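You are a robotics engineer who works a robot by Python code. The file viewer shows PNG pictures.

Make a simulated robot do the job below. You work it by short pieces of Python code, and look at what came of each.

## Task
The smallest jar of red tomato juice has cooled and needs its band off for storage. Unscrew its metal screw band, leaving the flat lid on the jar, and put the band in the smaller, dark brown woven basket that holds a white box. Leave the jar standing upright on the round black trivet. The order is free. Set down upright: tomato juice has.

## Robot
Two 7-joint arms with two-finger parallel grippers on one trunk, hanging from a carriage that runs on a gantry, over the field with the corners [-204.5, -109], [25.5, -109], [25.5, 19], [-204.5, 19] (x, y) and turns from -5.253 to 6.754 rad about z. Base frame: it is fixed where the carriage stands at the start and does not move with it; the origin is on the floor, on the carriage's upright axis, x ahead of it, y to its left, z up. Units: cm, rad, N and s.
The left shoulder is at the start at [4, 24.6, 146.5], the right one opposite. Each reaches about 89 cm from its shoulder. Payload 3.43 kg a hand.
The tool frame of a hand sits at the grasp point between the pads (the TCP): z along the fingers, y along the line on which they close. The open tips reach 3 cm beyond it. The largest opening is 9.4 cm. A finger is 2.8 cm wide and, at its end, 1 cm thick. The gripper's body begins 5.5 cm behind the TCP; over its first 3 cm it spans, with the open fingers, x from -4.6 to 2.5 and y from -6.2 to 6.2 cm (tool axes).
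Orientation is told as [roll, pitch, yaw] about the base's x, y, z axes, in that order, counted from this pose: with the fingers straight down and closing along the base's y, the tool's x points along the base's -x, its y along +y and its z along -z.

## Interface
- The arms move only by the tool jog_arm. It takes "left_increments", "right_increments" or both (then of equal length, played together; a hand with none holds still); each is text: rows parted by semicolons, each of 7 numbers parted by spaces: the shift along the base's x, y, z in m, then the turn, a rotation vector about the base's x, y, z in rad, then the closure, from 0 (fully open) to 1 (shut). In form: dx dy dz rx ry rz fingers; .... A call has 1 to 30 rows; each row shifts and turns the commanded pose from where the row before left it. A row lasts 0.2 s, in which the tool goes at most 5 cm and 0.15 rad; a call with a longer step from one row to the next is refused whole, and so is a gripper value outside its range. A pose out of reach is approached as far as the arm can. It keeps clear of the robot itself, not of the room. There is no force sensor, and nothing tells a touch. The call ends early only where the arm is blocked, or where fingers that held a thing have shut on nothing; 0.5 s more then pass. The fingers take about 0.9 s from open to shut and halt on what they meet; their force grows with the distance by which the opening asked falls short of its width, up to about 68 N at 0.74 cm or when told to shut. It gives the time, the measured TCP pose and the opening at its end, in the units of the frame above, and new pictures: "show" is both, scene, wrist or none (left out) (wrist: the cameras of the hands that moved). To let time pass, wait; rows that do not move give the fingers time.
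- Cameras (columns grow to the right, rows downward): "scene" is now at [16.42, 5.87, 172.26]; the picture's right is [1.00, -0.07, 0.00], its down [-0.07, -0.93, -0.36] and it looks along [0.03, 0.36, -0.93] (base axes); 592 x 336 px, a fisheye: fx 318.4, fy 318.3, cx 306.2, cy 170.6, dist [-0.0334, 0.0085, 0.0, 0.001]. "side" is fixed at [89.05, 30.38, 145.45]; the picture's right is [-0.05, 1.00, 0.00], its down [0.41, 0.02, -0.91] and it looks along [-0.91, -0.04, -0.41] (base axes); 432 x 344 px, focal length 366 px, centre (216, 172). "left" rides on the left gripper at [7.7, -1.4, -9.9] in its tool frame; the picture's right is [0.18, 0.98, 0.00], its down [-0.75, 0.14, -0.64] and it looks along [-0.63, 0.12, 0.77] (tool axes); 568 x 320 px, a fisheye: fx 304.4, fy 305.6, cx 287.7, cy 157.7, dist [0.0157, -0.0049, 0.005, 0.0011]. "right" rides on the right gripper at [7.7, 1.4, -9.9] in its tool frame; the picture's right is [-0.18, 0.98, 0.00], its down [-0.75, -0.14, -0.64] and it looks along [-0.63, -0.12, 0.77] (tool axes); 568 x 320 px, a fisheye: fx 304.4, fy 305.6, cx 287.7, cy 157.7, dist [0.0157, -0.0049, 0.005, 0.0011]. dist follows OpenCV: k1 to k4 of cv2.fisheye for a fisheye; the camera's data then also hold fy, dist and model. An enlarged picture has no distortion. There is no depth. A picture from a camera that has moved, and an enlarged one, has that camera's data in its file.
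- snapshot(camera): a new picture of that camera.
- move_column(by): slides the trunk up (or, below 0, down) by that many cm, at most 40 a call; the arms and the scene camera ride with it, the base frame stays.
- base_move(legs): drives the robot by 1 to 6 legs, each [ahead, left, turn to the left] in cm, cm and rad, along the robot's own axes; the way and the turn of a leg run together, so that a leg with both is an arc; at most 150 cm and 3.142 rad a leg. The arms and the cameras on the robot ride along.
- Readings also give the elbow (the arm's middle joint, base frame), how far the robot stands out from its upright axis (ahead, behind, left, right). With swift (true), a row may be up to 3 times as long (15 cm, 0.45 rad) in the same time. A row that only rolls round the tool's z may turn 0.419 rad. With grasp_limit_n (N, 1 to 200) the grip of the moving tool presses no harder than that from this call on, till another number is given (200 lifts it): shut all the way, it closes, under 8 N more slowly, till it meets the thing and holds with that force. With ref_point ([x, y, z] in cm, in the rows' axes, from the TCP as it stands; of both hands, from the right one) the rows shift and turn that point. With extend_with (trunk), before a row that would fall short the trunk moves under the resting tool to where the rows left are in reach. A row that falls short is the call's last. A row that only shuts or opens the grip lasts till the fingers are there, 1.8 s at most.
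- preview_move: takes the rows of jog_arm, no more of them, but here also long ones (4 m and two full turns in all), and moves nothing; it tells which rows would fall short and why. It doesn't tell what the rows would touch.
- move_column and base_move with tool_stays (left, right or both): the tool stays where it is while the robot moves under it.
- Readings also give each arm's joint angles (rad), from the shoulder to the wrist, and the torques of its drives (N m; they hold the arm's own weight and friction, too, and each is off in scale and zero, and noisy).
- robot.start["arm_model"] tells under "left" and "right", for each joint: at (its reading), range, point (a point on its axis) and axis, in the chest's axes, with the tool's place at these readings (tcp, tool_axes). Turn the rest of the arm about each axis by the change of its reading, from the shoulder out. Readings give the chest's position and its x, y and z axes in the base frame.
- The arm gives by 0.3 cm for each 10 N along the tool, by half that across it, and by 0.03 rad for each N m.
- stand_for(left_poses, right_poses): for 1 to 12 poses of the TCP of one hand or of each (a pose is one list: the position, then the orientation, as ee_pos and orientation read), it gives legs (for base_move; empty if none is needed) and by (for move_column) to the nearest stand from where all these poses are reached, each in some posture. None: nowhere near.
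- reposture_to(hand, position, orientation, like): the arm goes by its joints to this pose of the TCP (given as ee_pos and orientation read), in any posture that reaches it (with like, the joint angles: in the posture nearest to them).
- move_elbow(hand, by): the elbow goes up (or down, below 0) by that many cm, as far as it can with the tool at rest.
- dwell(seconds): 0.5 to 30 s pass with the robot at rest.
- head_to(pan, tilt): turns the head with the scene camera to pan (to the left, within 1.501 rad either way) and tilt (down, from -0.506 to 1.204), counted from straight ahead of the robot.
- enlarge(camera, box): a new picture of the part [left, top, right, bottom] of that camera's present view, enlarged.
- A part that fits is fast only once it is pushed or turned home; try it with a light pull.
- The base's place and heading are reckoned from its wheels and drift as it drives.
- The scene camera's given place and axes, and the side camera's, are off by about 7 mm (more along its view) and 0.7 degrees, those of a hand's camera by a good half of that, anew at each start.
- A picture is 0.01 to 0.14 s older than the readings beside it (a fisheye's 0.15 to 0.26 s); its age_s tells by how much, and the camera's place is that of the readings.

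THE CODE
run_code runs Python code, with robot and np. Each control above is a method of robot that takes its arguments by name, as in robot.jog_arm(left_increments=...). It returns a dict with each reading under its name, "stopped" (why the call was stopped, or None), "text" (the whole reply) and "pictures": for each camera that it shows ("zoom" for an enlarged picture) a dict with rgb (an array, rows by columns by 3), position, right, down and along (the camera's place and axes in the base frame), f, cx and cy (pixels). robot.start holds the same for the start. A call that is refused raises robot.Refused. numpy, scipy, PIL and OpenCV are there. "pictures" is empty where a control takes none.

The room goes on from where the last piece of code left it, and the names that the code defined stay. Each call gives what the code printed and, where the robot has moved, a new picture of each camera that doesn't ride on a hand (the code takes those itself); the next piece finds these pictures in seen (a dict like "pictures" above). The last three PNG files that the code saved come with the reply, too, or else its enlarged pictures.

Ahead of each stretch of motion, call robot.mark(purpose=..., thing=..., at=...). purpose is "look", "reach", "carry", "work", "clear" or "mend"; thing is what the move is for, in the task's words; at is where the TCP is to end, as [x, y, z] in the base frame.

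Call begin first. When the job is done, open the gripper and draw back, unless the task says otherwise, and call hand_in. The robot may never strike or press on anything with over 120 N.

Request:
begin()

```text
The code runs in /workdir/runs/start0.
time_s: 0.0
left_ee_pos: [34.26, 41.33, 133.5]
left_orientation: [0.0, 0.0, -0.001]
left_finger_gap: 9.4
left_joint angles: [-0.03, 2.147, 0.14, 2.225, -1.265, 0.506, 2.354]
left_joint torques: [11.92, 11.71, 4.25, -3.64, -0.07, -0.16, -0.27]
left_elbow: [7.62, 52.94, 165.36]
right_ee_pos: [32.07, 1.4, 129.01]
right_orientation: [0.001, 0.0, 0.0]
right_finger_gap: 9.39
right_joint angles: [2.37, 0.086, -1.997, 2.142, -0.85, 0.496, -2.646]
right_joint torques: [13.92, 5.13, 6.3, -5.45, 0.02, 0.04, 0.17]
right_elbow: [28.48, -24.58, 169.87]
trunk travel left (down, up): [-69.8, 8.3]
robot x, y, heading: [0.13, 0.26, -0.003]
stands out: [39.8, 9.4, 61.3, 32.7]
chest position: [-0.03, -0.02, 146.52]
chest axes: [[1.0, 0.0, 0.0], [0.0, 1.0, 0.0], [0.0, 0.0, 1.0]]
head pan, tilt: [1.499, 1.201]
at 0 s; pictures: scene, side
```

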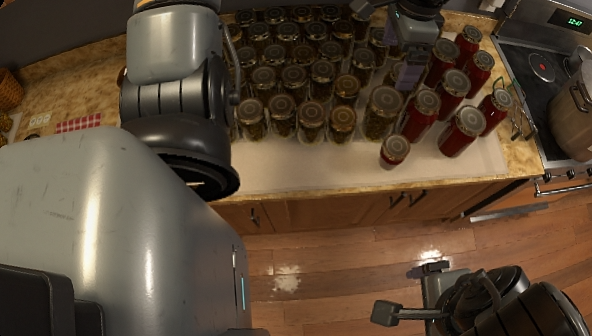

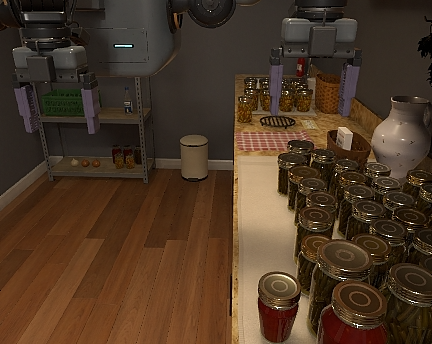

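```python
print(robot.start.keys())
print(robot.start['arm_model'])
for k,v in robot.start['pictures'].items():
    print(k,{a:b for a,b in v.items() if a!='rgb'})
from PIL import Image
def save(p,name,s=1):
    im=Image.fromarray(p['rgb'] if isinstance(p,dict) else p)
    if s!=1: im=im.resize((int(im.width*s),int(im.height*s)),Image.LANCZOS)
    im.save(name)
z1=robot.enlarge(camera='side',box=[216,50,396,190])
print(z1['text'])
z2=robot.enlarge(camera='side',box=[230,230,380,344])
z3=robot.enlarge(camera='scene',box=[340,60,520,200])
for i,z in enumerate([z1,z2,z3]):
    p=z['pictures']['zoom']; print(p['rgb'].shape,{a:b for a,b in p.items() if a!='rgb'}); save(p,f'z{i}.png')
```

```text
dict_keys(['stopped', 'text', 'time_s', 'left_ee_pos', 'left_orientation', 'left_finger_gap', 'left_joint angles', 'left_joint torques', 'left_elbow', 'right_ee_pos', 'right_orientation', 'right_finger_gap', 'right_joint angles', 'right_joint torques', 'right_elbow', 'trunk travel left (down, up)', 'robot x, y, heading', 'stands out', 'chest position', 'chest axes', 'head pan, tilt', 'pictures', 'arm_model'])
{'left': {'at': [-0.03002, 2.14745, 0.1398, 2.22512, -1.26554, 0.50667, 2.35515], 'range': [[-1.15192, 2.96706], [-0.40143, 2.56563], [-2.56563, 2.56563], [0.03491, 2.51327], [-1.46608, 1.46608], [-2.00713, 2.00713], [-3.00197, 3.00197]], 'point': [[4.0, 17.32, 0.0], [4.0, 24.62, 0.0], [4.17, 33.14, 5.54], [7.66, 52.78, 18.74], [31.62, 38.57, 12.82], [34.3, 41.25, 5.99], [34.3, 41.25, 0.49]], 'axis': [[0.0, -1.0, 0.0], [0.9996, 0.0, -0.03], [-0.0164, -0.8383, -0.545], [0.1143, 0.54, -0.8339], [-0.6176, -0.6188, -0.4854], [-0.7078, 0.7064, -0.0001], [-0.0002, 0.0, 1.0]], 'slides': [False, False, False, False, False, False, False], 'tcp': [34.3, 41.25, -13.01], 'tool_axes': [[-1.0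, 0.0, -0.0002], [0.0, 1.0, 0.0], [0.0002, 0.0, -1.0]]}, 'right': {'at': [2.37068, 0.08535, -1.99578, 2.14222, -0.8491, 0.49567, -2.64557], 'range': [[-1.15192, 2.96706], [-0.40143, 2.56563], [-2.56563, 2.56563], [0.03491, 2.51327], [-1.46608, 1.46608], [-2.00713, 2.00713], [-3.00197, 3.00197]], 'point': [[4.0, -17.32, 0.0], [4.0, -24.62, 0.0], [11.06, -25.48, 7.27], [28.62, -24.67, 23.49], [28.73, -0.44, 8.52], [32.01, 1.33, 1.65], [32.01, 1.33, -3.85]], 'axis': [[0.0, -1.0, 0.0], [0.7172, 0.0, -0.6968], [0.6943, -0.0852, 0.7146], [-0.6289, 0.4109, 0.66], [0.7732, 0.4193, 0.4758], [-0.4765, 0.8792, -0.0004], [0.0004, -0.0003, -1.0]], 'slides': [False, False, False, False, False, False, False], 'tcp': [32.01, 1.32, -17.35], 'tool_axes': [[-1.0, -0.0007, -0.0004], [-0.0007, 1.0, -0.0003], [0.0004, -0.0003, -1.0]]}}
scene {'position': array([ 16.42,   5.87, 172.26]), 'right': array([ 0.9975, -0.0707,  0.    ]), 'down': array([-0.0659, -0.9297, -0.3624]), 'along': array([ 0.0256,  0.3615, -0.932 ]), 'f': 318.4, 'cx': 306.2, 'cy': 170.6, 'fy': 318.3, 'dist': array([-0.0334,  0.0085,  0.    ,  0.001 ]), 'model': 'fisheye', 'age_s': 0.169}
right {'position': array([ 24.37,   2.63, 139.03]), 'right': array([ 1.838e-01,  9.829e-01, -5.000e-04]), 'down': array([ 0.7536, -0.1406,  0.642 ]), 'along': array([ 0.631 , -0.1184, -0.7667]), 'f': 304.4, 'cx': 287.7, 'cy': 157.7, 'fy': 305.6, 'dist': array([ 0.0157, -0.0049,  0.005 ,  0.0011]), 'model': 'fisheye', 'age_s': 0.188}
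left {'position': array([ 26.52,  39.86, 143.44]), 'right': array([-1.849e-01,  9.828e-01,  2.000e-04]), 'down': array([0.7526, 0.1414, 0.6431]), 'along': array([ 0.6321,  0.119 , -0.7658]), 'f': 304.4, 'cx': 287.7, 'cy': 157.7, 'fy': 305.6, 'dist': array([ 0.0157, -0.0049,  0.005 ,  0.0011]), 'model': 'fisheye', 'age_s': 0.254}
side {'position': array([ 89.05,  30.38, 145.45]), 'right': array([-0.0479,  0.9989,  0.    ]), 'down': array([ 0.413 ,  0.0198, -0.9105]), 'along': array([-0.9095, -0.0436, -0.4134]), 'f': 365.5, 'cx': 216.0, 'cy': 172.0, 'age_s': 0.026}
2.40 times; it has an f, cx and cy of its own
(344, 432, 3) {'position': array([ 89.05,  30.38, 145.45]), 'right': array([-0.0479,  0.9989,  0.    ]), 'down': array([ 0.413 ,  0.0198, -0.9105]), 'along': array([-0.9095, -0.0436, -0.4134]), 'f': 877.1, 'cx': 0.0, 'cy': 296.8, 'age_s': 0.026}
(344, 432, 3) {'position': array([ 89.05,  30.38, 145.45]), 'right': array([-0.0479,  0.9989,  0.    ]), 'down': array([ 0.413 ,  0.0198, -0.9105]), 'along': array([-0.9095, -0.0436, -0.4134]), 'f': 1052.5, 'cx': -40.3, 'cy': -151.4, 'age_s': 0.026}
(592, 592, 3) {'position': array([ 16.42,   5.87, 172.26]), 'right': array([ 0.9975, -0.0707,  0.    ]), 'down': array([-0.0659, -0.9297, -0.3624]), 'along': array([ 0.0256,  0.3615, -0.932 ]), 'f': 786.9, 'cx': -84.2, 'cy': 426.8, 'age_s': 0.169}
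at 0 s; pictures: z0.png, z1.png, z2.png
```

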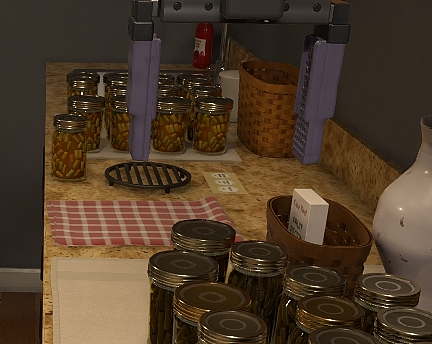

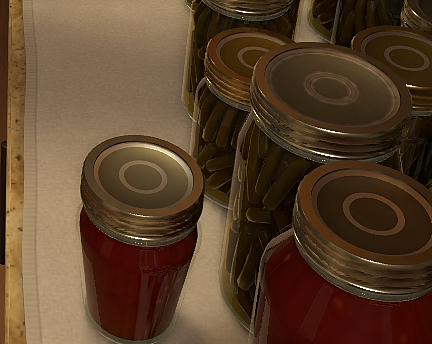

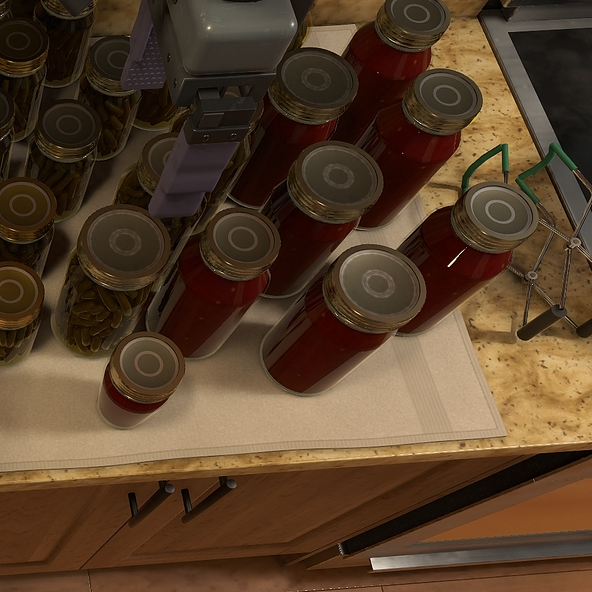

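```python
import cv2
from scipy.spatial.transform import Rotation as Rot
def ray(p,u,v):
    if p.get('model')=='fisheye':
        K=np.array([[p['f'],0,p['cx']],[0,p['fy'],p['cy']],[0,0,1.]])
        xd=(u-p['cx'])/p['f']; yd=(v-p['cy'])/p['fy']; rd=np.hypot(xd,yd); th=rd; k=p['dist']
        for _ in range(20):
            th-= (th*(1+k[0]*th**2+k[1]*th**4+k[2]*th**6+k[3]*th**8)-rd)/(1+3*k[0]*th**2+5*k[1]*th**4+7*k[2]*th**6+9*k[3]*th**8)
        s=np.sin(th)/max(rd,1e-9); c=np.array([xd*s,yd*s,np.cos(th)])
    else:
        c=np.array([(u-p['cx'])/p['f'],(v-p['cy'])/p.get('fy',p['f']),1.])
    d=c[0]*p['right']+c[1]*p['down']+c[2]*p['along']
    return np.array(p['position'],float),d/np.linalg.norm(d)
def proj(p,X):
    X=np.atleast_2d(np.array(X,float))-p['position']
    x=X@p['right'];y=X@p['down'];z=X@p['along']
    if p.get('model')=='fisheye':
        r=np.hypot(x,y);th=np.arctan2(r,z);k=p['dist']
        rd=th*(1+k[0]*th**2+k[1]*th**4+k[2]*th**6+k[3]*th**8)
        return np.stack([p['cx']+p['f']*rd*x/np.maximum(r,1e-9),p['cy']+p['fy']*rd*y/np.maximum(r,1e-9)],1)
    return np.stack([p['cx']+p['f']*x/z,p['cy']+p.get('fy',p['f'])*y/z],1)
def onz(p,u,v,z):
    o,d=ray(p,u,v); return o+d*(z-o[2])/d[2]
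def tri(*rs):
    A=np.zeros((3,3));b=np.zeros(3)
    for o,d in rs:
        M=np.eye(3)-np.outer(d,d);A+=M;b+=M@o
    X=np.linalg.solve(A,b)
    return X,[round(float(np.linalg.norm(np.cross(X-o,d))),2) for o,d in rs]
np.set_printoptions(precision=3,suppress=True)
Z1,Z2,Z3=[z['pictures']['zoom'] for z in (z1,z2,z3)]
print(tri(ray(Z2,143,176),ray(Z3,147,363)))
print(tri(ray(Z2,373,212),ray(Z3,241,238)))
print(tri(ray(Z2,330,86),ray(Z3,124,242)))
S0=robot.start['pictures']
save(S0['left'],'a.png',2);save(S0['right'],'b.png',2);save(S0['scene'],'c.png',2)
```

```text
(array([ 41.253,  38.256, 103.045]), [0.44, 0.44])
(array([ 50.271,  47.643, 109.324]), [0.35, 0.35])
(array([ 39.464,  48.65 , 108.396]), [0.39, 0.39])
at 0 s; pictures: a.png, b.png, c.png
```

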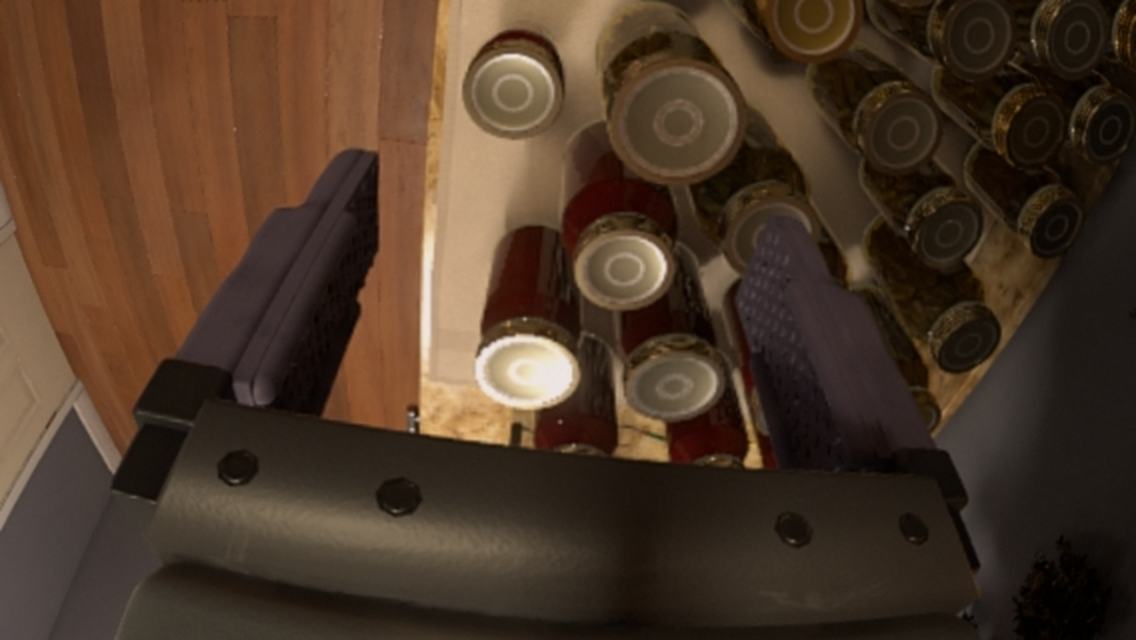

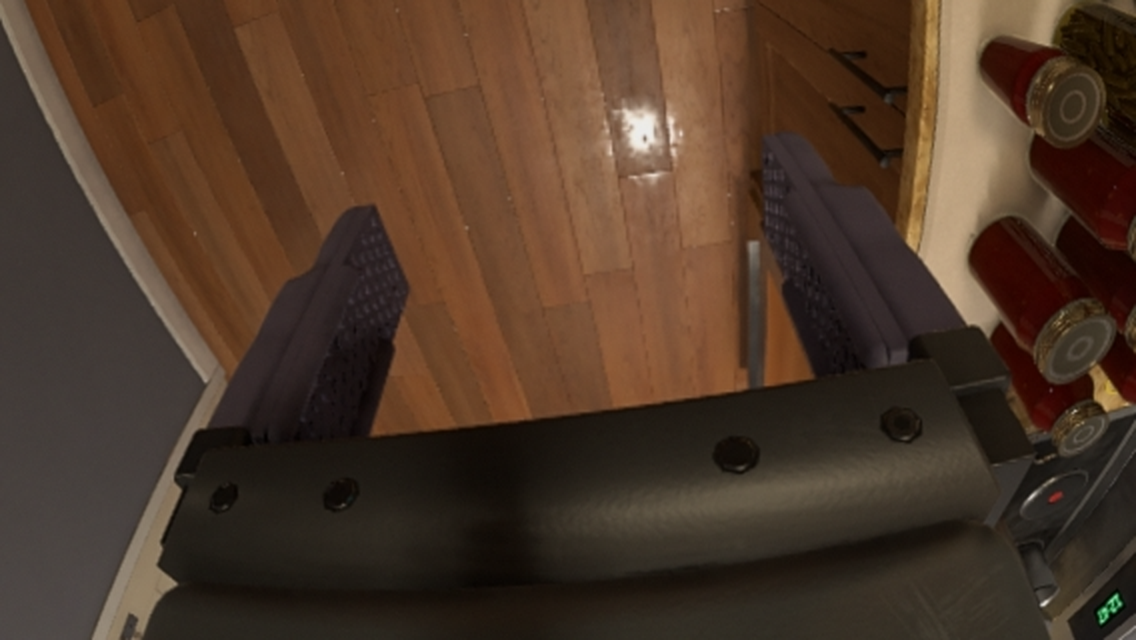

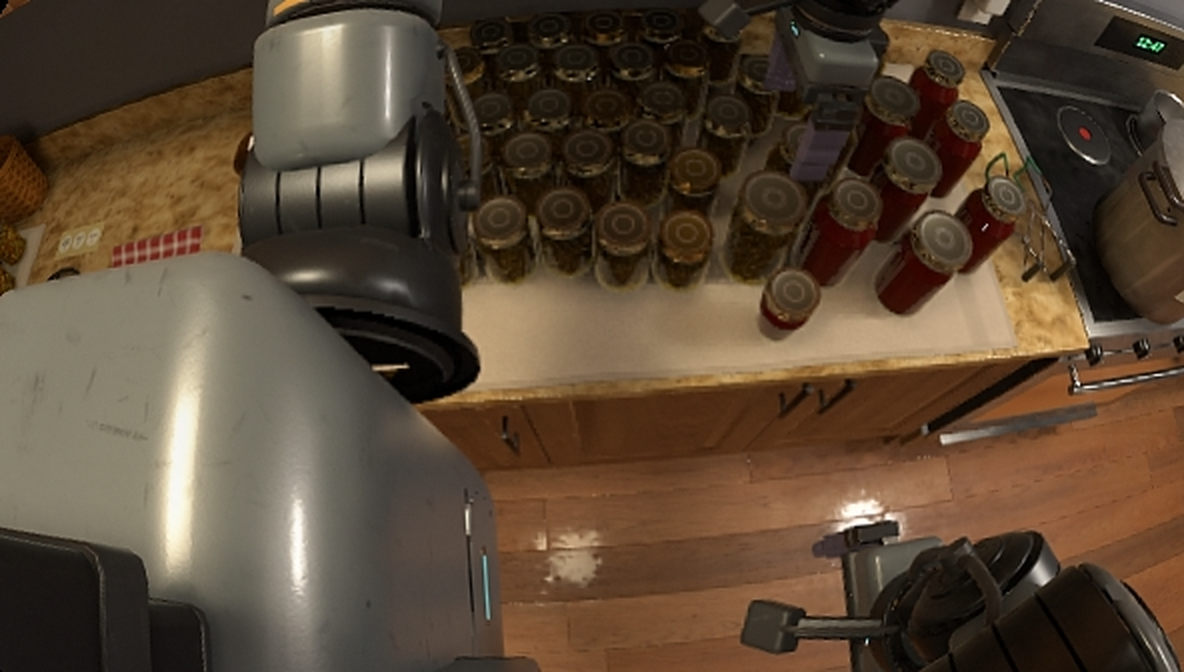

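```python
def zoom(cam,box,name=None,s=1):
    p=robot.enlarge(camera=cam,box=[int(b) for b in box])['pictures']['zoom']
    if name: save(p,name,s)
    print(cam,p['rgb'].shape,p['f'])
    return p
JL=zoom('left',[216,5,296,85],'a.png',1.5)
JR=zoom('right',[480,5,560,85],'b.png',1.5)
JS=zoom('side',[240,264,320,344],'c.png',2)
```

```text
left (568, 568, 3) 1818.8
right (568, 568, 3) 888.4
side (344, 432, 3) 1571.5
at 0 s; pictures: a.png, b.png, c.png
```

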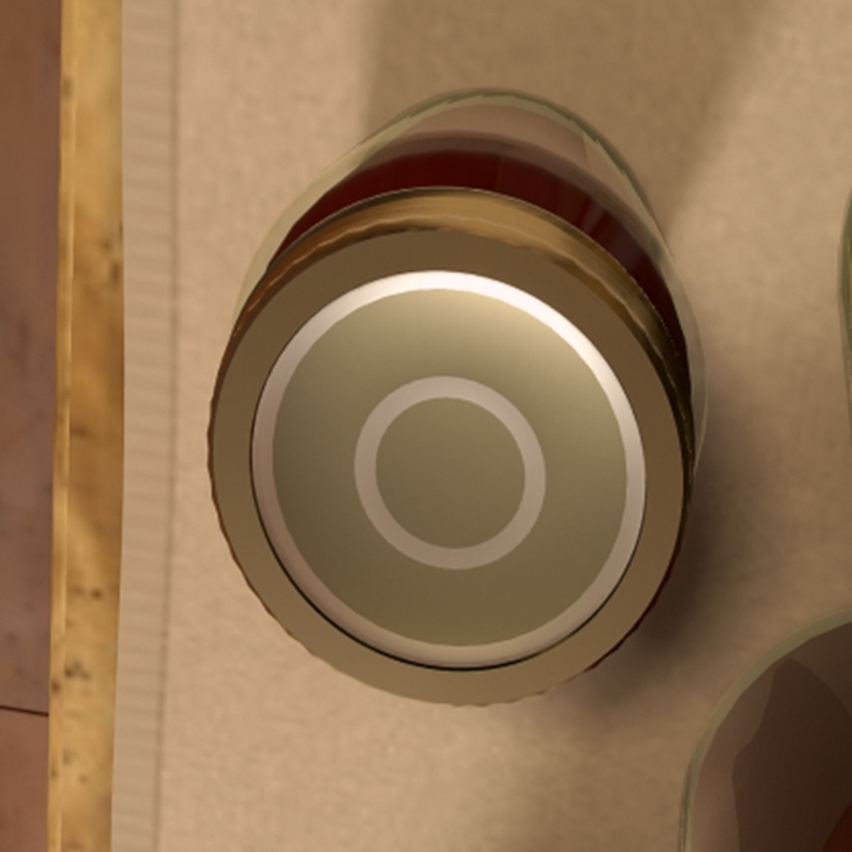

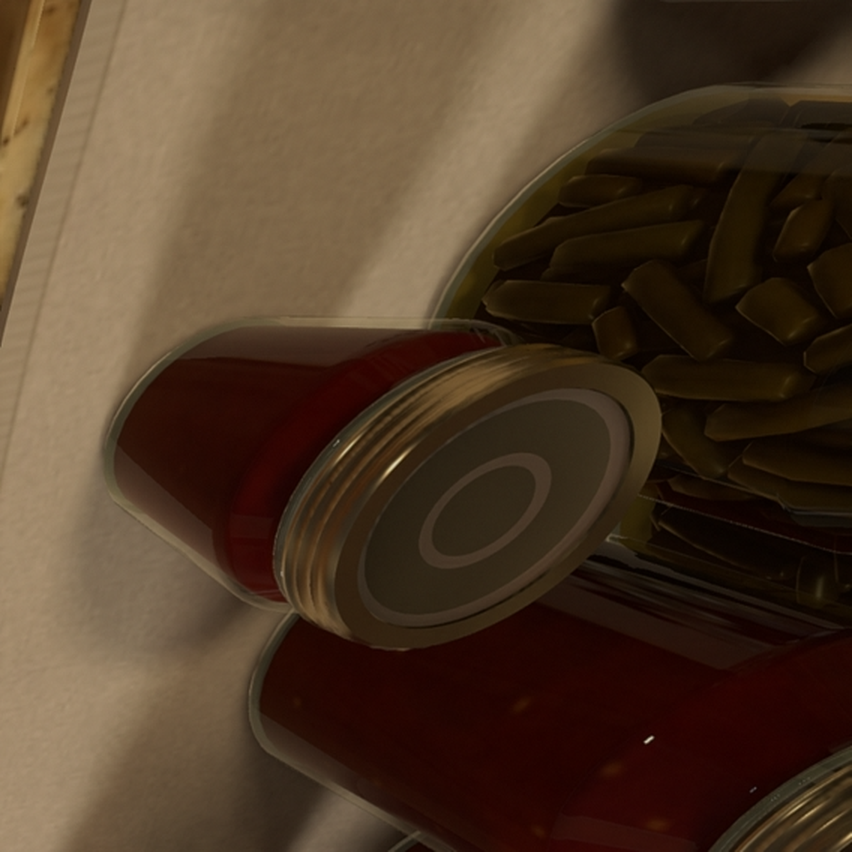

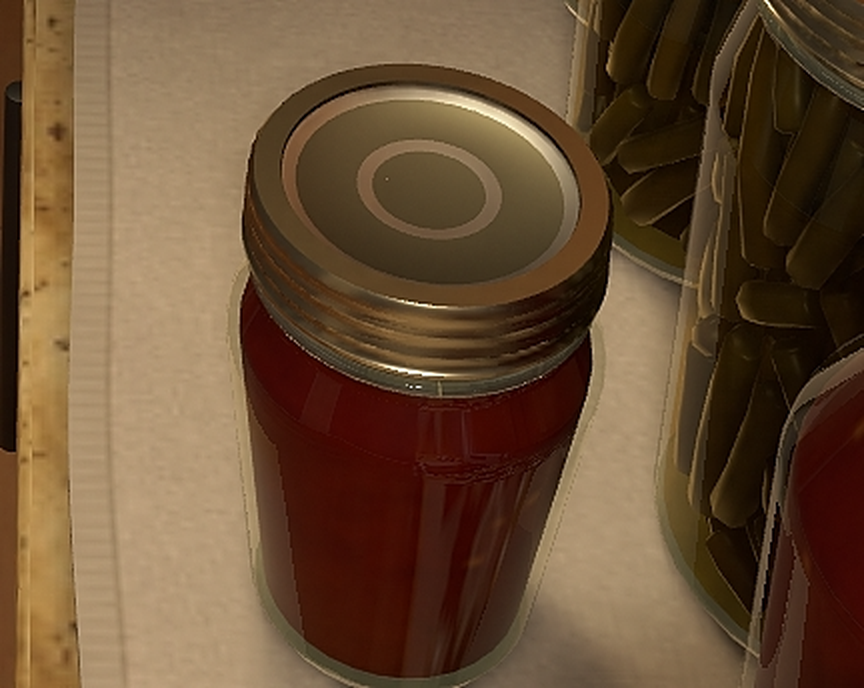

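```python
rl=ray(JL,450/1.5,472/1.5); rr=ray(JR,485/1.5,510/1.5); rs=ray(JS,429/2,189/2); rc=ray(Z3,147,363)
print(tri(rl,rr)); print(tri(rl,rr,rs,rc)); print(tri(rl,rs)); print(tri(rr,rs))
C,_=tri(rl,rr,rs,rc)
from PIL import ImageDraw
def overlay(p,circles,name,s=1.5,pts=()):
    im=Image.fromarray(p['rgb']);im=im.resize((int(im.width*s),int(im.height*s)),Image.LANCZOS);d=ImageDraw.Draw(im)
    t=np.linspace(0,2*np.pi,90)
    for (x,y,z,r) in circles:
        uv=proj(p,np.stack([x+r*np.cos(t),y+r*np.sin(t),z+0*t],1))*s
        for u,v in uv: d.ellipse([u-.8,v-.8,u+.8,v+.8],fill=(0,255,255))
    for X in pts:
        u,v=proj(p,X)[0]*s; d.ellipse([u-2,v-2,u+2,v+2],fill=(255,0,255))
    im.save(name)
prof=[(0.1,3.5),(-1.7,3.55),(-3.6,3.7),(-10.5,3.0)]
for p,r,n,s in [(JL,rl,'a.png',1.5),(JR,rr,'b.png',1.5),(JS,rs,'c.png',2)]:
    o,d=r; c=o+d*((C-o)@d)
    overlay(p,[(c[0],c[1],c[2]+h,R) for h,R in prof],n,s)
```

```text
(array([ 41.213,  38.243, 102.407]), [0.11, 0.11])
(array([ 41.161,  38.241, 102.749]), [0.04, 0.29, 0.54, 0.38])
(array([ 41.111,  38.465, 103.107]), [0.21, 0.21])
(array([ 40.952,  38.461, 102.628]), [0.36, 0.36])
at 0 s; pictures: a.png, b.png, c.png
```

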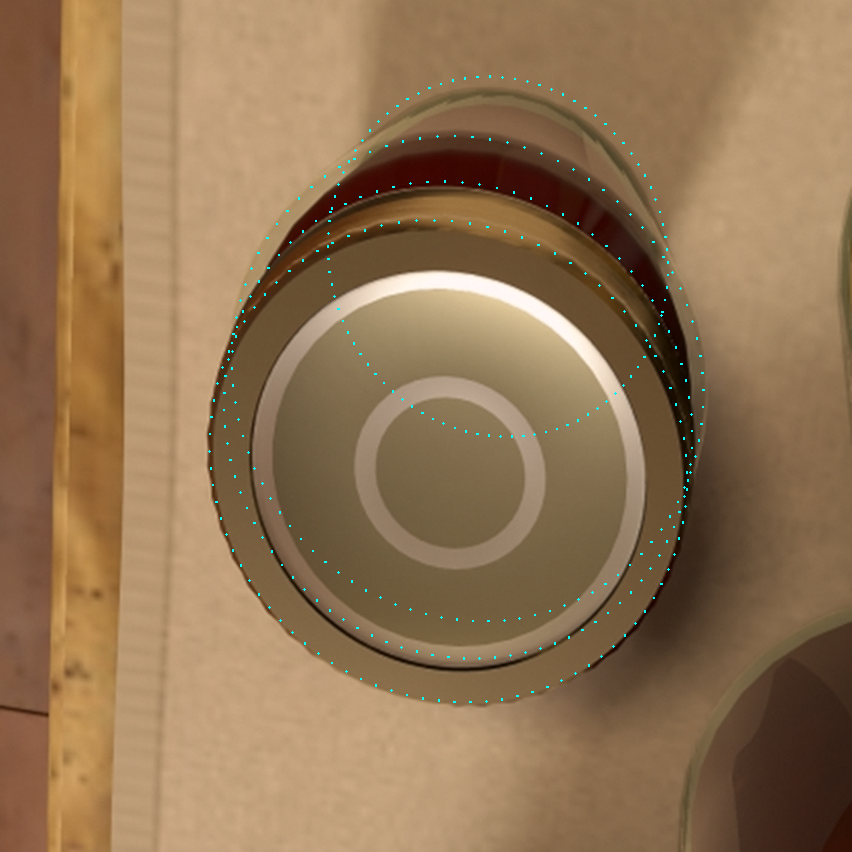

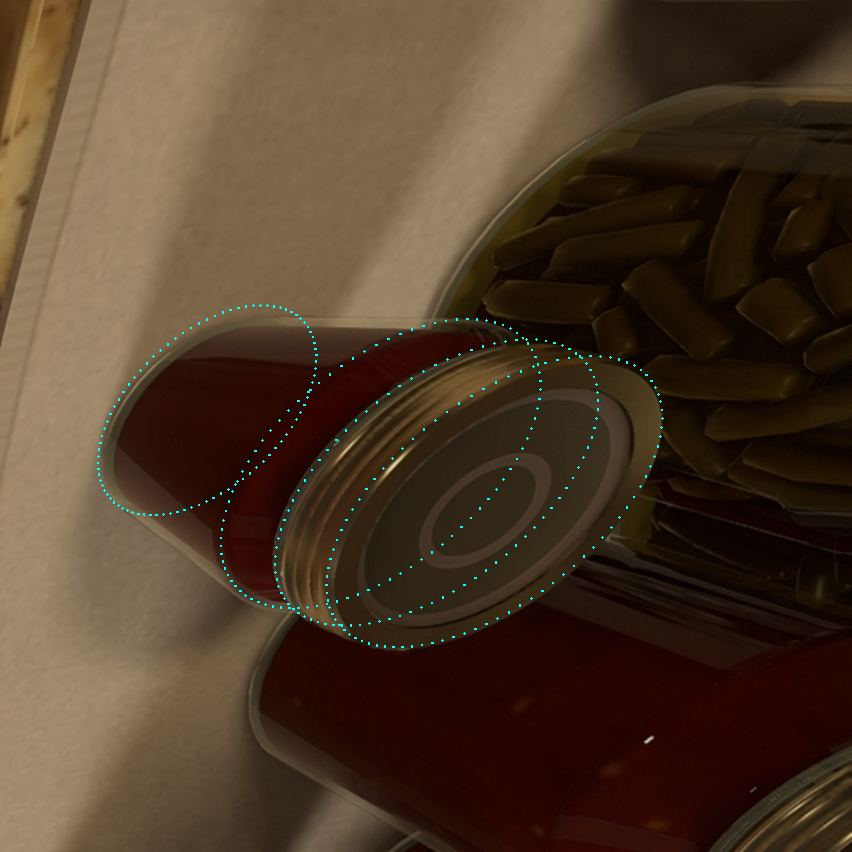

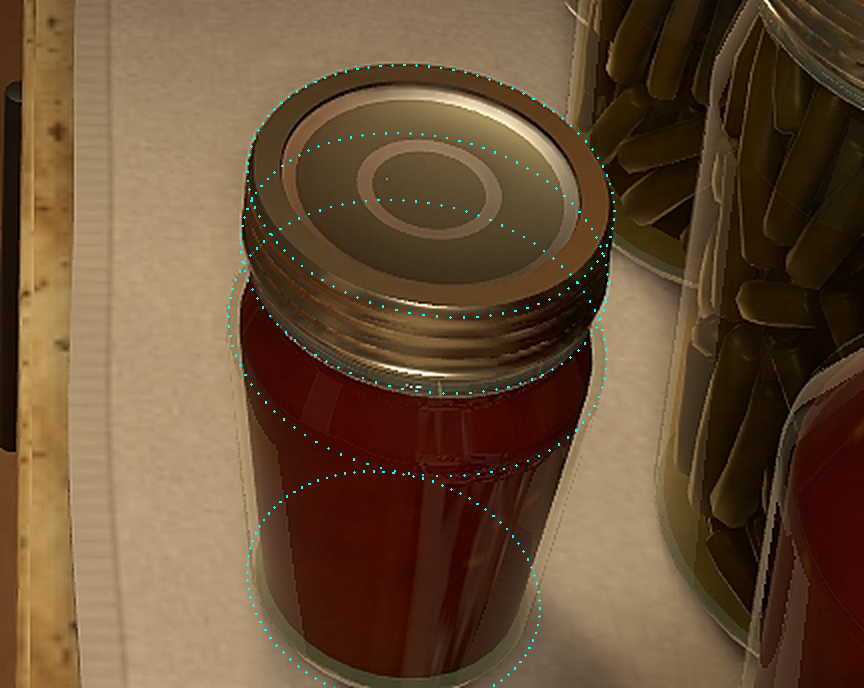

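```python
TS=zoom('side',[240,90,320,154],'a.png',2)
BS=zoom('side',[310,115,390,179],'b.png',2)
FS=zoom('side',[230,50,350,130],'c.png',2)
```

```text
side (344, 432, 3) 1964.3
side (344, 432, 3) 1964.3
side (344, 432, 3) 1315.6
at 0 s; pictures: a.png, b.png, c.png
```

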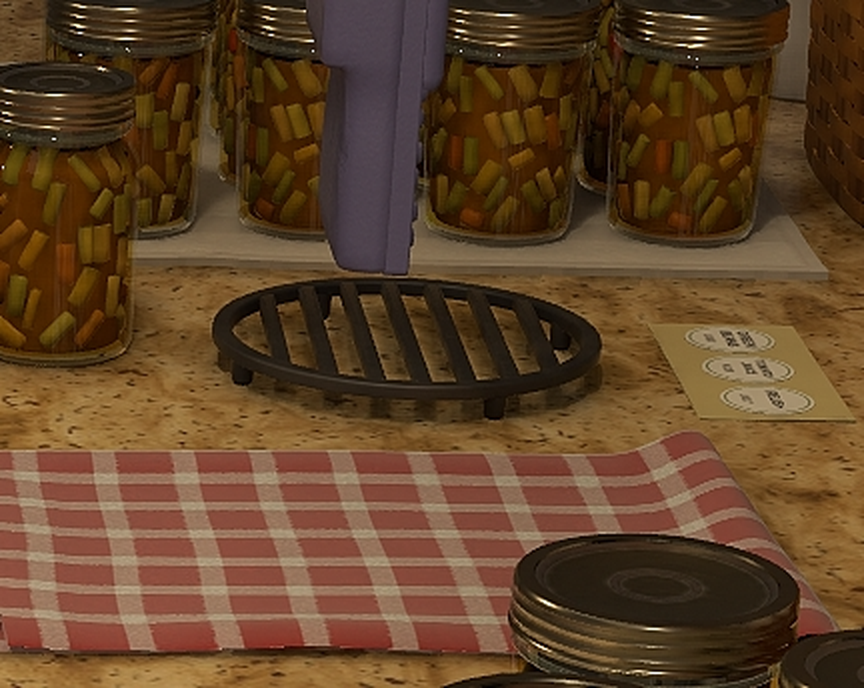

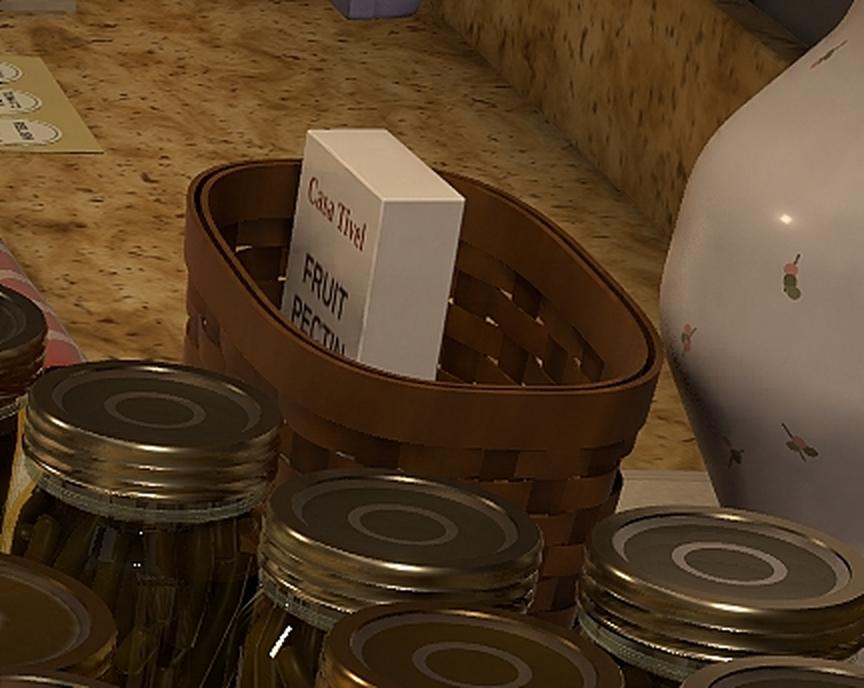

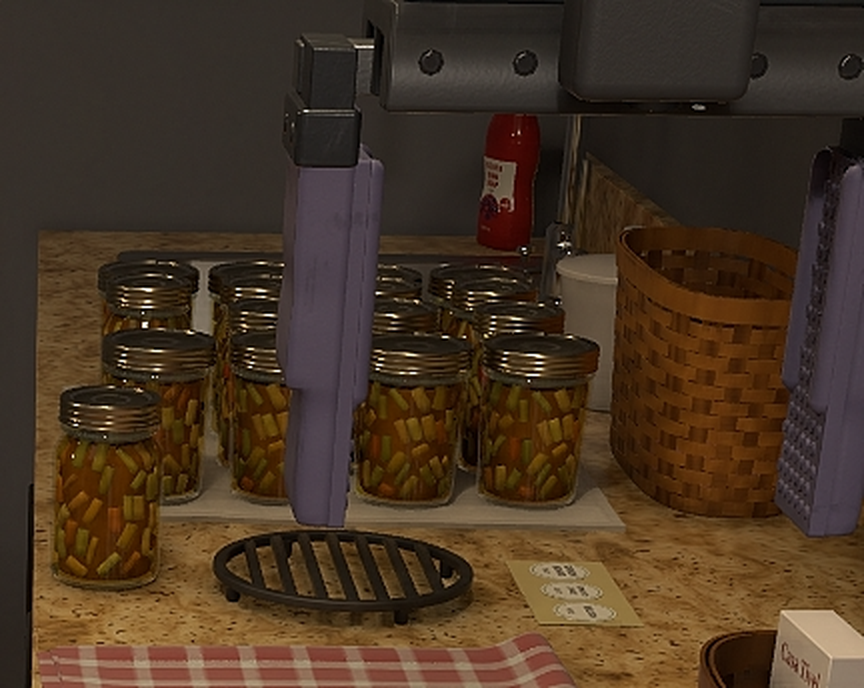

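```python
for z in (92,94):
    print(z,'trivet',onz(TS,407/2,333/2,z),onz(TS,213/2,330/2,z),onz(TS,603/2,343/2,z))
print('feet',[onz(TS,u/2,v/2,92.2) for u,v in [(241,383),(494,417),(560,350),(320,320)]])
print('relish jar',onz(TS,60/2,350/2,92.2))
print('labels',[onz(TS,u/2,v/2,92.2) for u,v in [(650,324),(793,326),(852,421),(700,418)]])
print('cloth',[onz(Z1,u,v,92.2) for u,v in [(48,201),(50,244),(213,197),(243,238)]])
for z in (100,102,104):
    print(z,'basket',[onz(BS,u/2,v/2,z) for u,v in [(190,195),(280,160),(660,350),(500,392),(300,350),(560,230)]])
print('box',[onz(BS,u/2,v/2,105) for u,v in [(307,130),(386,130),(464,198),(383,200)]])
sc=S0['scene']
print('label scene',tri(ray(TS,748/2,370/2),ray(sc,81/2,239/2)))
print('edge',onz(sc,300,190,92),onz(sc,500,177,92), onz(S0['left'],213,180,92),onz(S0['left'],219,5,92))
print(tri(ray(JL,57/1.5,400/1.5),ray(JR,20/1.5,200/1.5)))
print(onz(JL,57/1.5,400/1.5,92),onz(JR,20/1.5,200/1.5,92))
print(robot.start['text'])
```

```text
92 trivet [-93.051  53.2    92.   ] [-93.111  44.019  92.   ] [-91.837  62.256  92.   ]
94 trivet [-86.237  52.346  94.   ] [-86.295  43.509  94.   ] [-85.068  61.064  94.   ]
feet [array([-84.01 ,  44.729,  92.2  ]), array([-79.464,  55.593,  92.2  ]), array([-89.921,  59.96 ,  92.2  ]), array([-94.357,  49.185,  92.2  ])]
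relish jar [-88.802  36.631  92.2  ]
labels [array([-94.434,  64.851,  92.2  ]), array([-94.422,  71.599,  92.2  ]), array([-79.639,  71.327,  92.2  ]), array([-79.755,  64.691,  92.2  ])]
cloth [array([-73.308,  31.89 ,  92.2  ]), array([-50.107,  32.184,  92.2  ]), array([-77.356,  64.194,  92.2  ]), array([-54.586,  65.413,  92.2  ])]
100 basket [array([-49.931,  67.565, 100.   ]), array([-54.289,  71.889, 100.   ]), array([-34.405,  79.285, 100.   ]), array([-30.289,  72.893, 100.   ]), array([-33.839,  67.483, 100.   ]), array([-46.575,  79.83 , 100.   ])]
102 basket [array([-43.815,  65.929, 102.   ]), array([-47.982,  70.062, 102.   ]), array([-28.972,  77.133, 102.   ]), array([-25.037,  71.022, 102.   ]), array([-28.431,  65.85 , 102.   ]), array([-40.607,  77.654, 102.   ])]
104 basket [array([-37.699,  64.293, 104.   ]), array([-41.674,  68.236, 104.   ]), array([-23.54 ,  74.981, 104.   ]), array([-19.786,  69.151, 104.   ]), array([-23.024,  64.217, 104.   ]), array([-34.639,  75.478, 104.   ])]
box [array([-41.93 ,  69.075, 105.   ]), array([-42.059,  71.77 , 105.   ]), array([-34.756,  72.286, 105.   ]), array([-34.423,  69.604, 105.   ])]
label scene (array([-90.305,  68.494,  90.976]), [0.43, 0.43])
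edge [16.599 31.621 92.   ] [78.706 30.597 92.   ] [79.151 31.492 92.   ] [38.519 30.459 92.   ]
(array([38.396, 30.511, 95.536]), [5.22, 5.22])
[45.118 30.582 92.   ] [33.922 30.683 92.   ]
time_s: 0.0
left_ee_pos: [34.26, 41.33, 133.5]
left_orientation: [0.0, 0.0, -0.001]
left_finger_gap: 9.4
left_joint angles: [-0.03, 2.147, 0.14, 2.225, -1.265, 0.506, 2.354]
left_joint torques: [11.92, 11.71, 4.25, -3.64, -0.07, -0.16, -0.27]
left_elbow: [7.62, 52.94, 165.36]
right_ee_pos: [32.07, 1.4, 129.01]
right_orientation: [0.001, 0.0, 0.0]
right_finger_gap: 9.39
right_joint angles: [2.37, 0.086, -1.997, 2.142, -0.85, 0.496, -2.646]
right_joint torques: [13.92, 5.13, 6.3, -5.45, 0.02, 0.04, 0.17]
right_elbow: [28.48, -24.58, 169.87]
trunk travel left (down, up): [-69.8, 8.3]
robot x, y, heading: [0.13, 0.26, -0.003]
stands out: [39.8, 9.4, 61.3, 32.7]
chest position: [-0.03, -0.02, 146.52]
chest axes: [[1.0, 0.0, 0.0], [0.0, 1.0, 0.0], [0.0, 0.0, 1.0]]
head pan, tilt: [1.499, 1.201]
at 0 s; pictures: none, as the robot has not moved
```

```python
G1=zoom('side',[0,0,170,140],'a.png',2)
G2=zoom('side',[240,0,390,125],'b.png',2)
G3=zoom('scene',[360,220,560,336],'c.png',1.5)
```

```text
side (344, 432, 3) 898.0
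side (344, 432, 3) 1005.7
scene (592, 592, 3) 558.1
at 0 s; pictures: a.png, b.png, c.png
```

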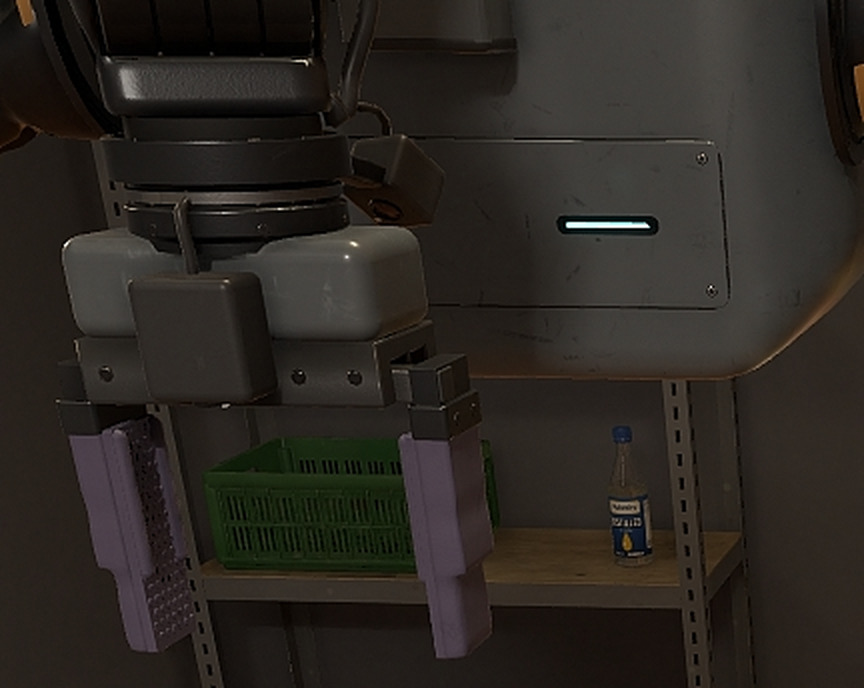

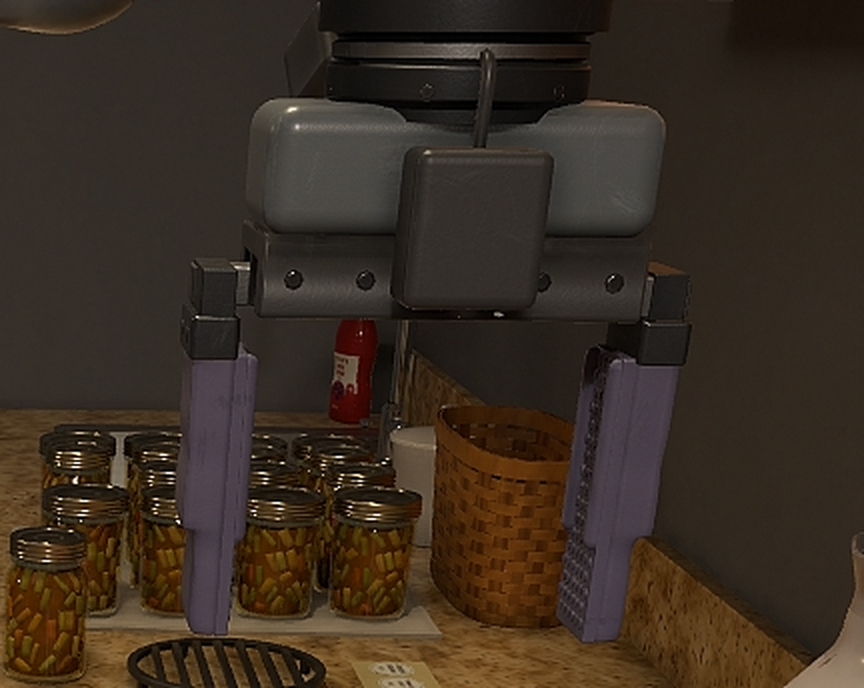

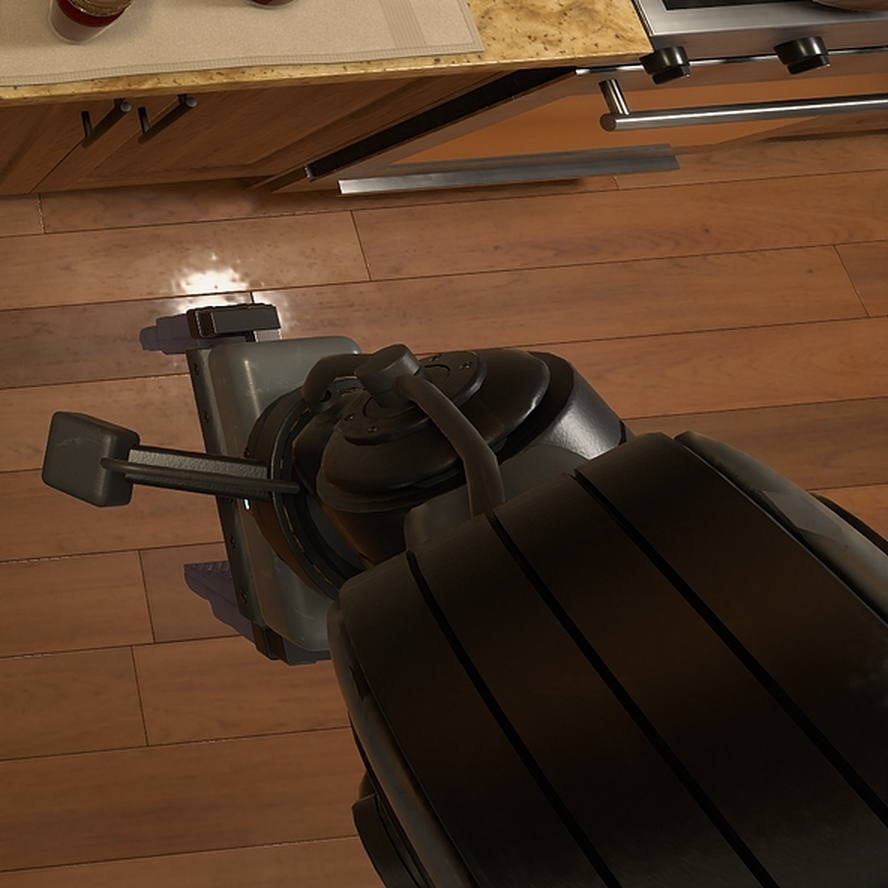

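```python
W1=zoom('side',[300,0,432,105])
W2=zoom('side',[320,70,432,190])
def bright(p,name,s=2,g=0.5):
    a=(255*(p['rgb']/255.)**g).astype(np.uint8); save(a,name,s)
bright(W1,'a.png');bright(W2,'b.png');bright(S0['scene'],'c.png')
```

```text
side (344, 432, 3) 1196.0
side (344, 432, 3) 1047.6
at 0 s; pictures: a.png, b.png, c.png
```

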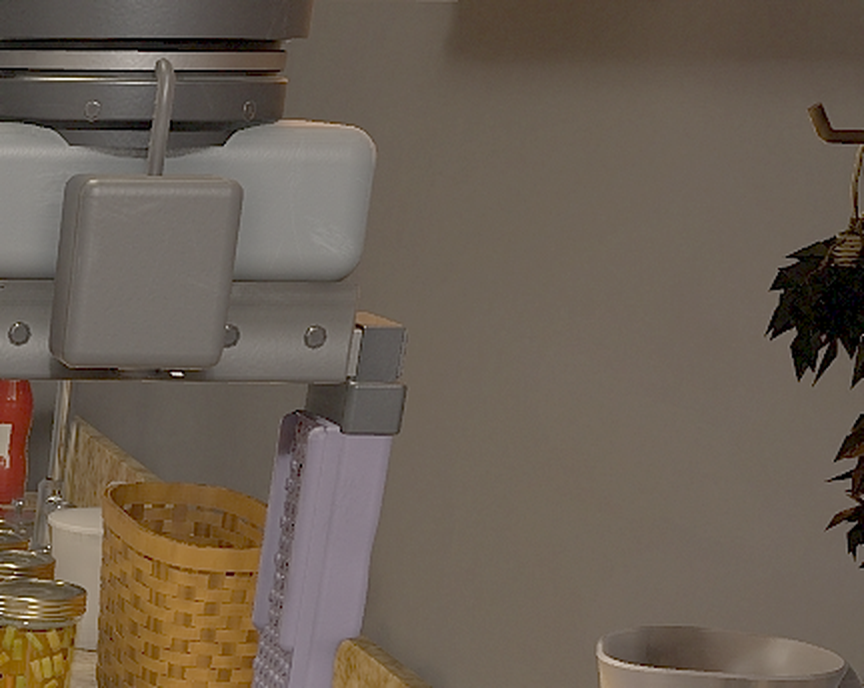

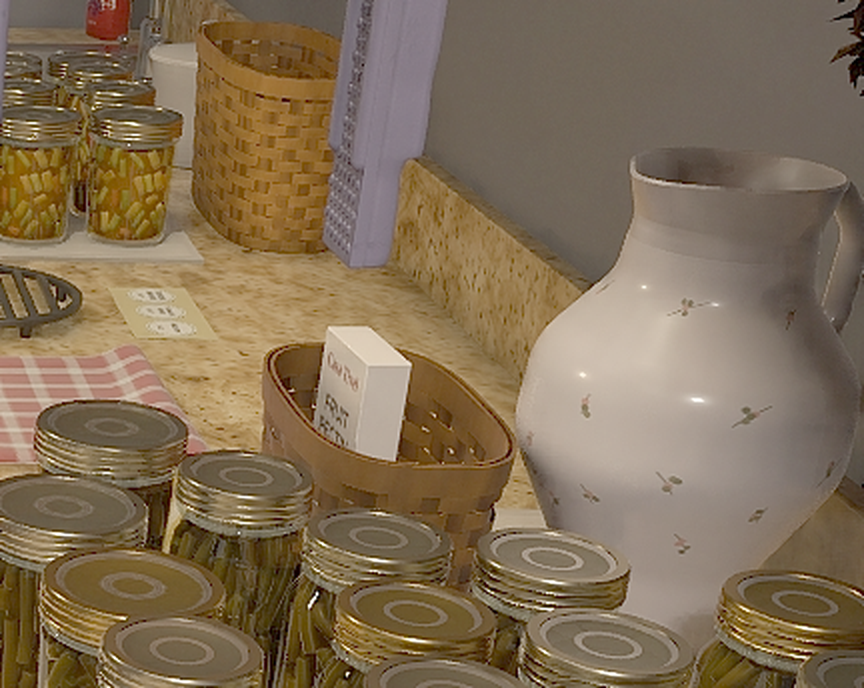

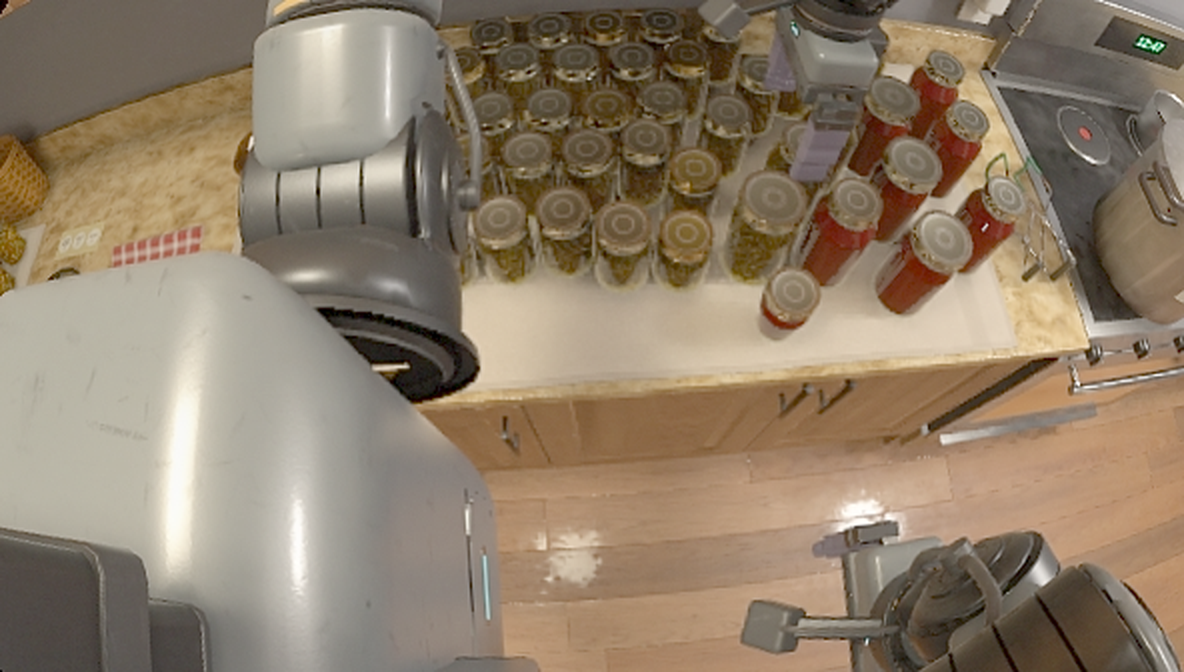

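```python
AM=robot.start['arm_model']
def fk(h,q,full=False):
    m=AM[h]; R=np.eye(3); t=np.zeros(3); pts=[];ax=[]
    for i in range(7):
        a=np.array(m['axis'][i]);a=a/np.linalg.norm(a);p=np.array(m['point'][i])
        pts.append(R@p+t);ax.append(R@a)
        Ri=Rot.from_rotvec(a*(q[i]-m['at'][i])).as_matrix()
        t=R@(p-Ri@p)+t; R=R@Ri
    P=R@np.array(m['tcp'])+t; T=R@np.array(m['tool_axes']).T
    return (P,T,np.array(pts),np.array(ax)) if full else (P,T)
R0=np.diag([-1.,1,-1])
def o2R(o): return Rot.from_euler('xyz',o).as_matrix()@R0
def R2o(R): return Rot.from_matrix(R@R0.T).as_euler('xyz')
def Rz(a): return Rot.from_rotvec([0,0,a]).as_matrix()
from scipy.optimize import least_squares
def ik(h,P,T,q0,w=0.05):
    rg=np.array(AM[h]['range'])
    def f(q):
        p,t=fk(h,q); return np.r_[p-P,30*Rot.from_matrix(t@T.T).as_rotvec(),w*(q-q0)]
    s=least_squares(f,np.clip(q0,rg[:,0]+1e-3,rg[:,1]-1e-3),bounds=(rg[:,0],rg[:,1]))
    return s.x,np.linalg.norm(s.fun[:6])
def sideR(alpha,pitch):
    z=np.array([np.cos(alpha)*np.cos(pitch),np.sin(alpha)*np.cos(pitch),-np.sin(pitch)])
    x=np.array([np.cos(alpha)*np.sin(pitch),np.sin(alpha)*np.sin(pitch),np.cos(pitch)])
    return np.stack([x,np.cross(z,x),z],1)
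for h in('left','right'): print(fk(h,np.zeros(7),True))
def rows2s(rows): return '; '.join(' '.join(f'{v:.5f}' for v in r) for r in rows)
print(robot.preview_move(left_increments=rows2s([[.069,-.031,-.2,0,0,-1.57,0],[0,0,-.095,0,0,0,0]]))['text'])
rng=np.random.default_rng(0)
for dz in (0,15):
  for al in (50,65):
    print('dz',dz,'alpha',al)
    T=sideR(np.radians(al),0.12); P=np.array([46,12,99.5-146.5+dz]); rg=np.array(AM['right']['range'])
    for k in range(7):
        q0=np.array(AM['right']['at']) if k==0 else rng.uniform(rg[:,0],rg[:,1])
        q,e=ik('right',P,T,q0)
        if e<0.1: print(k,q,fk('right',q,True)[2][3])
```

```text
(array([  4.005,  24.636, -88.997]), array([[-1., -0.,  0.],
       [-0.,  1.,  0.],
       [-0.,  0., -1.]]), array([[  4.   ,  17.32 ,   0.   ],
       [  4.   ,  24.62 ,   0.   ],
       [  4.004,  24.621, -10.164],
       [  7.128,  24.626, -33.879],
       [  4.001,  24.627, -62.186],
       [  4.004,  24.632, -69.997],
       [  4.005,  24.632, -75.497]]), array([[ 0., -1.,  0.],
       [ 1.,  0.,  0.],
       [-0., -0.,  1.],
       [-0., -1., -0.],
       [ 1., -0.,  0.],
       [-0., -1., -0.],
       [-0., -0.,  1.]]))
(array([  3.982, -24.616, -89.011]), array([[-1., -0., -0.],
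       [-0.,  1.,  0.],
       [ 0.,  0., -1.]]), array([[  4.   , -17.32 ,   0.   ],
       [  4.   , -24.62 ,   0.   ],
       [  4.002, -24.613, -10.17 ],
       [  7.12 , -24.607, -33.885],
       [  3.997, -24.613, -62.195],
       [  3.987, -24.609, -70.011],
       [  3.988, -24.611, -75.511]]), array([[ 0., -1.,  0.],
       [-1.,  0.,  0.],
       [-0.,  0., -1.],
       [ 0., -1., -0.],
       [-1., -0.,  0.],
       [ 0., -1., -0.],
       [-0.,  0., -1.]]))
every row is in reach
dz 0 alpha 50
0 [ 0.576  0.285 -1.67   1.325  0.586 -0.014 -2.366] [ 21.914 -31.163 -28.182]
1 [ 1.027  0.032 -2.545  1.216  1.057 -0.478 -1.778] [ 31.686 -23.955 -19.772]
3 [ 0.095  0.128 -0.816  1.37  -0.078  0.119 -3.002] [  9.346 -26.672 -33.543]
4 [-0.036 -0.049 -0.489  1.352 -0.374  0.069  3.002] [  5.53  -21.485 -33.849]
5 [ 0.28   0.246 -1.166  1.364  0.218  0.104 -2.725] [ 14.442 -30.07  -31.925]
6 [ 0.095  0.128 -0.816  1.37  -0.078  0.119 -3.002] [  9.346 -26.672 -33.543]
dz 0 alpha 65
0 [ 0.646  0.328 -1.635  1.286  0.339  0.23  -2.336] [ 23.746 -32.575 -26.547]
1 [ 0.302  0.239 -0.975  1.294 -0.229  0.25  -2.833] [ 15.637 -30.131 -31.498]
2 [ 0.543  0.328 -1.445  1.297  0.182  0.257 -2.475] [ 21.414 -32.59  -28.128]
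5 [ 0.782  0.297 -1.891  1.26   0.542  0.167 -2.152] [ 26.734 -31.689 -24.313]
dz 15 alpha 50
0 [ 0.928  0.425 -1.847  1.805  0.617 -0.413 -2.275] [ 29.19  -35.851 -19.931]
1 [-0.164 -0.213 -0.341  1.811 -0.545 -0.383  3.002] [  1.543 -16.416 -32.933]
6 [ 0.168  0.256 -0.881  1.832 -0.036 -0.286 -2.841] [ 11.533 -30.864 -32.591]
dz 15 alpha 65
0 [ 1.005  0.487 -1.823  1.758  0.379 -0.123 -2.145] [ 30.049 -37.805 -17.479]
1 [ 1.49   0.158 -2.566  1.699  0.94  -0.362 -1.726] [ 37.41  -28.279  -5.32 ]
2 [ 0.778  0.507 -1.517  1.767  0.164 -0.089 -2.301] [ 25.981 -38.339 -22.059]
at 0 s; pictures: scene, side
```

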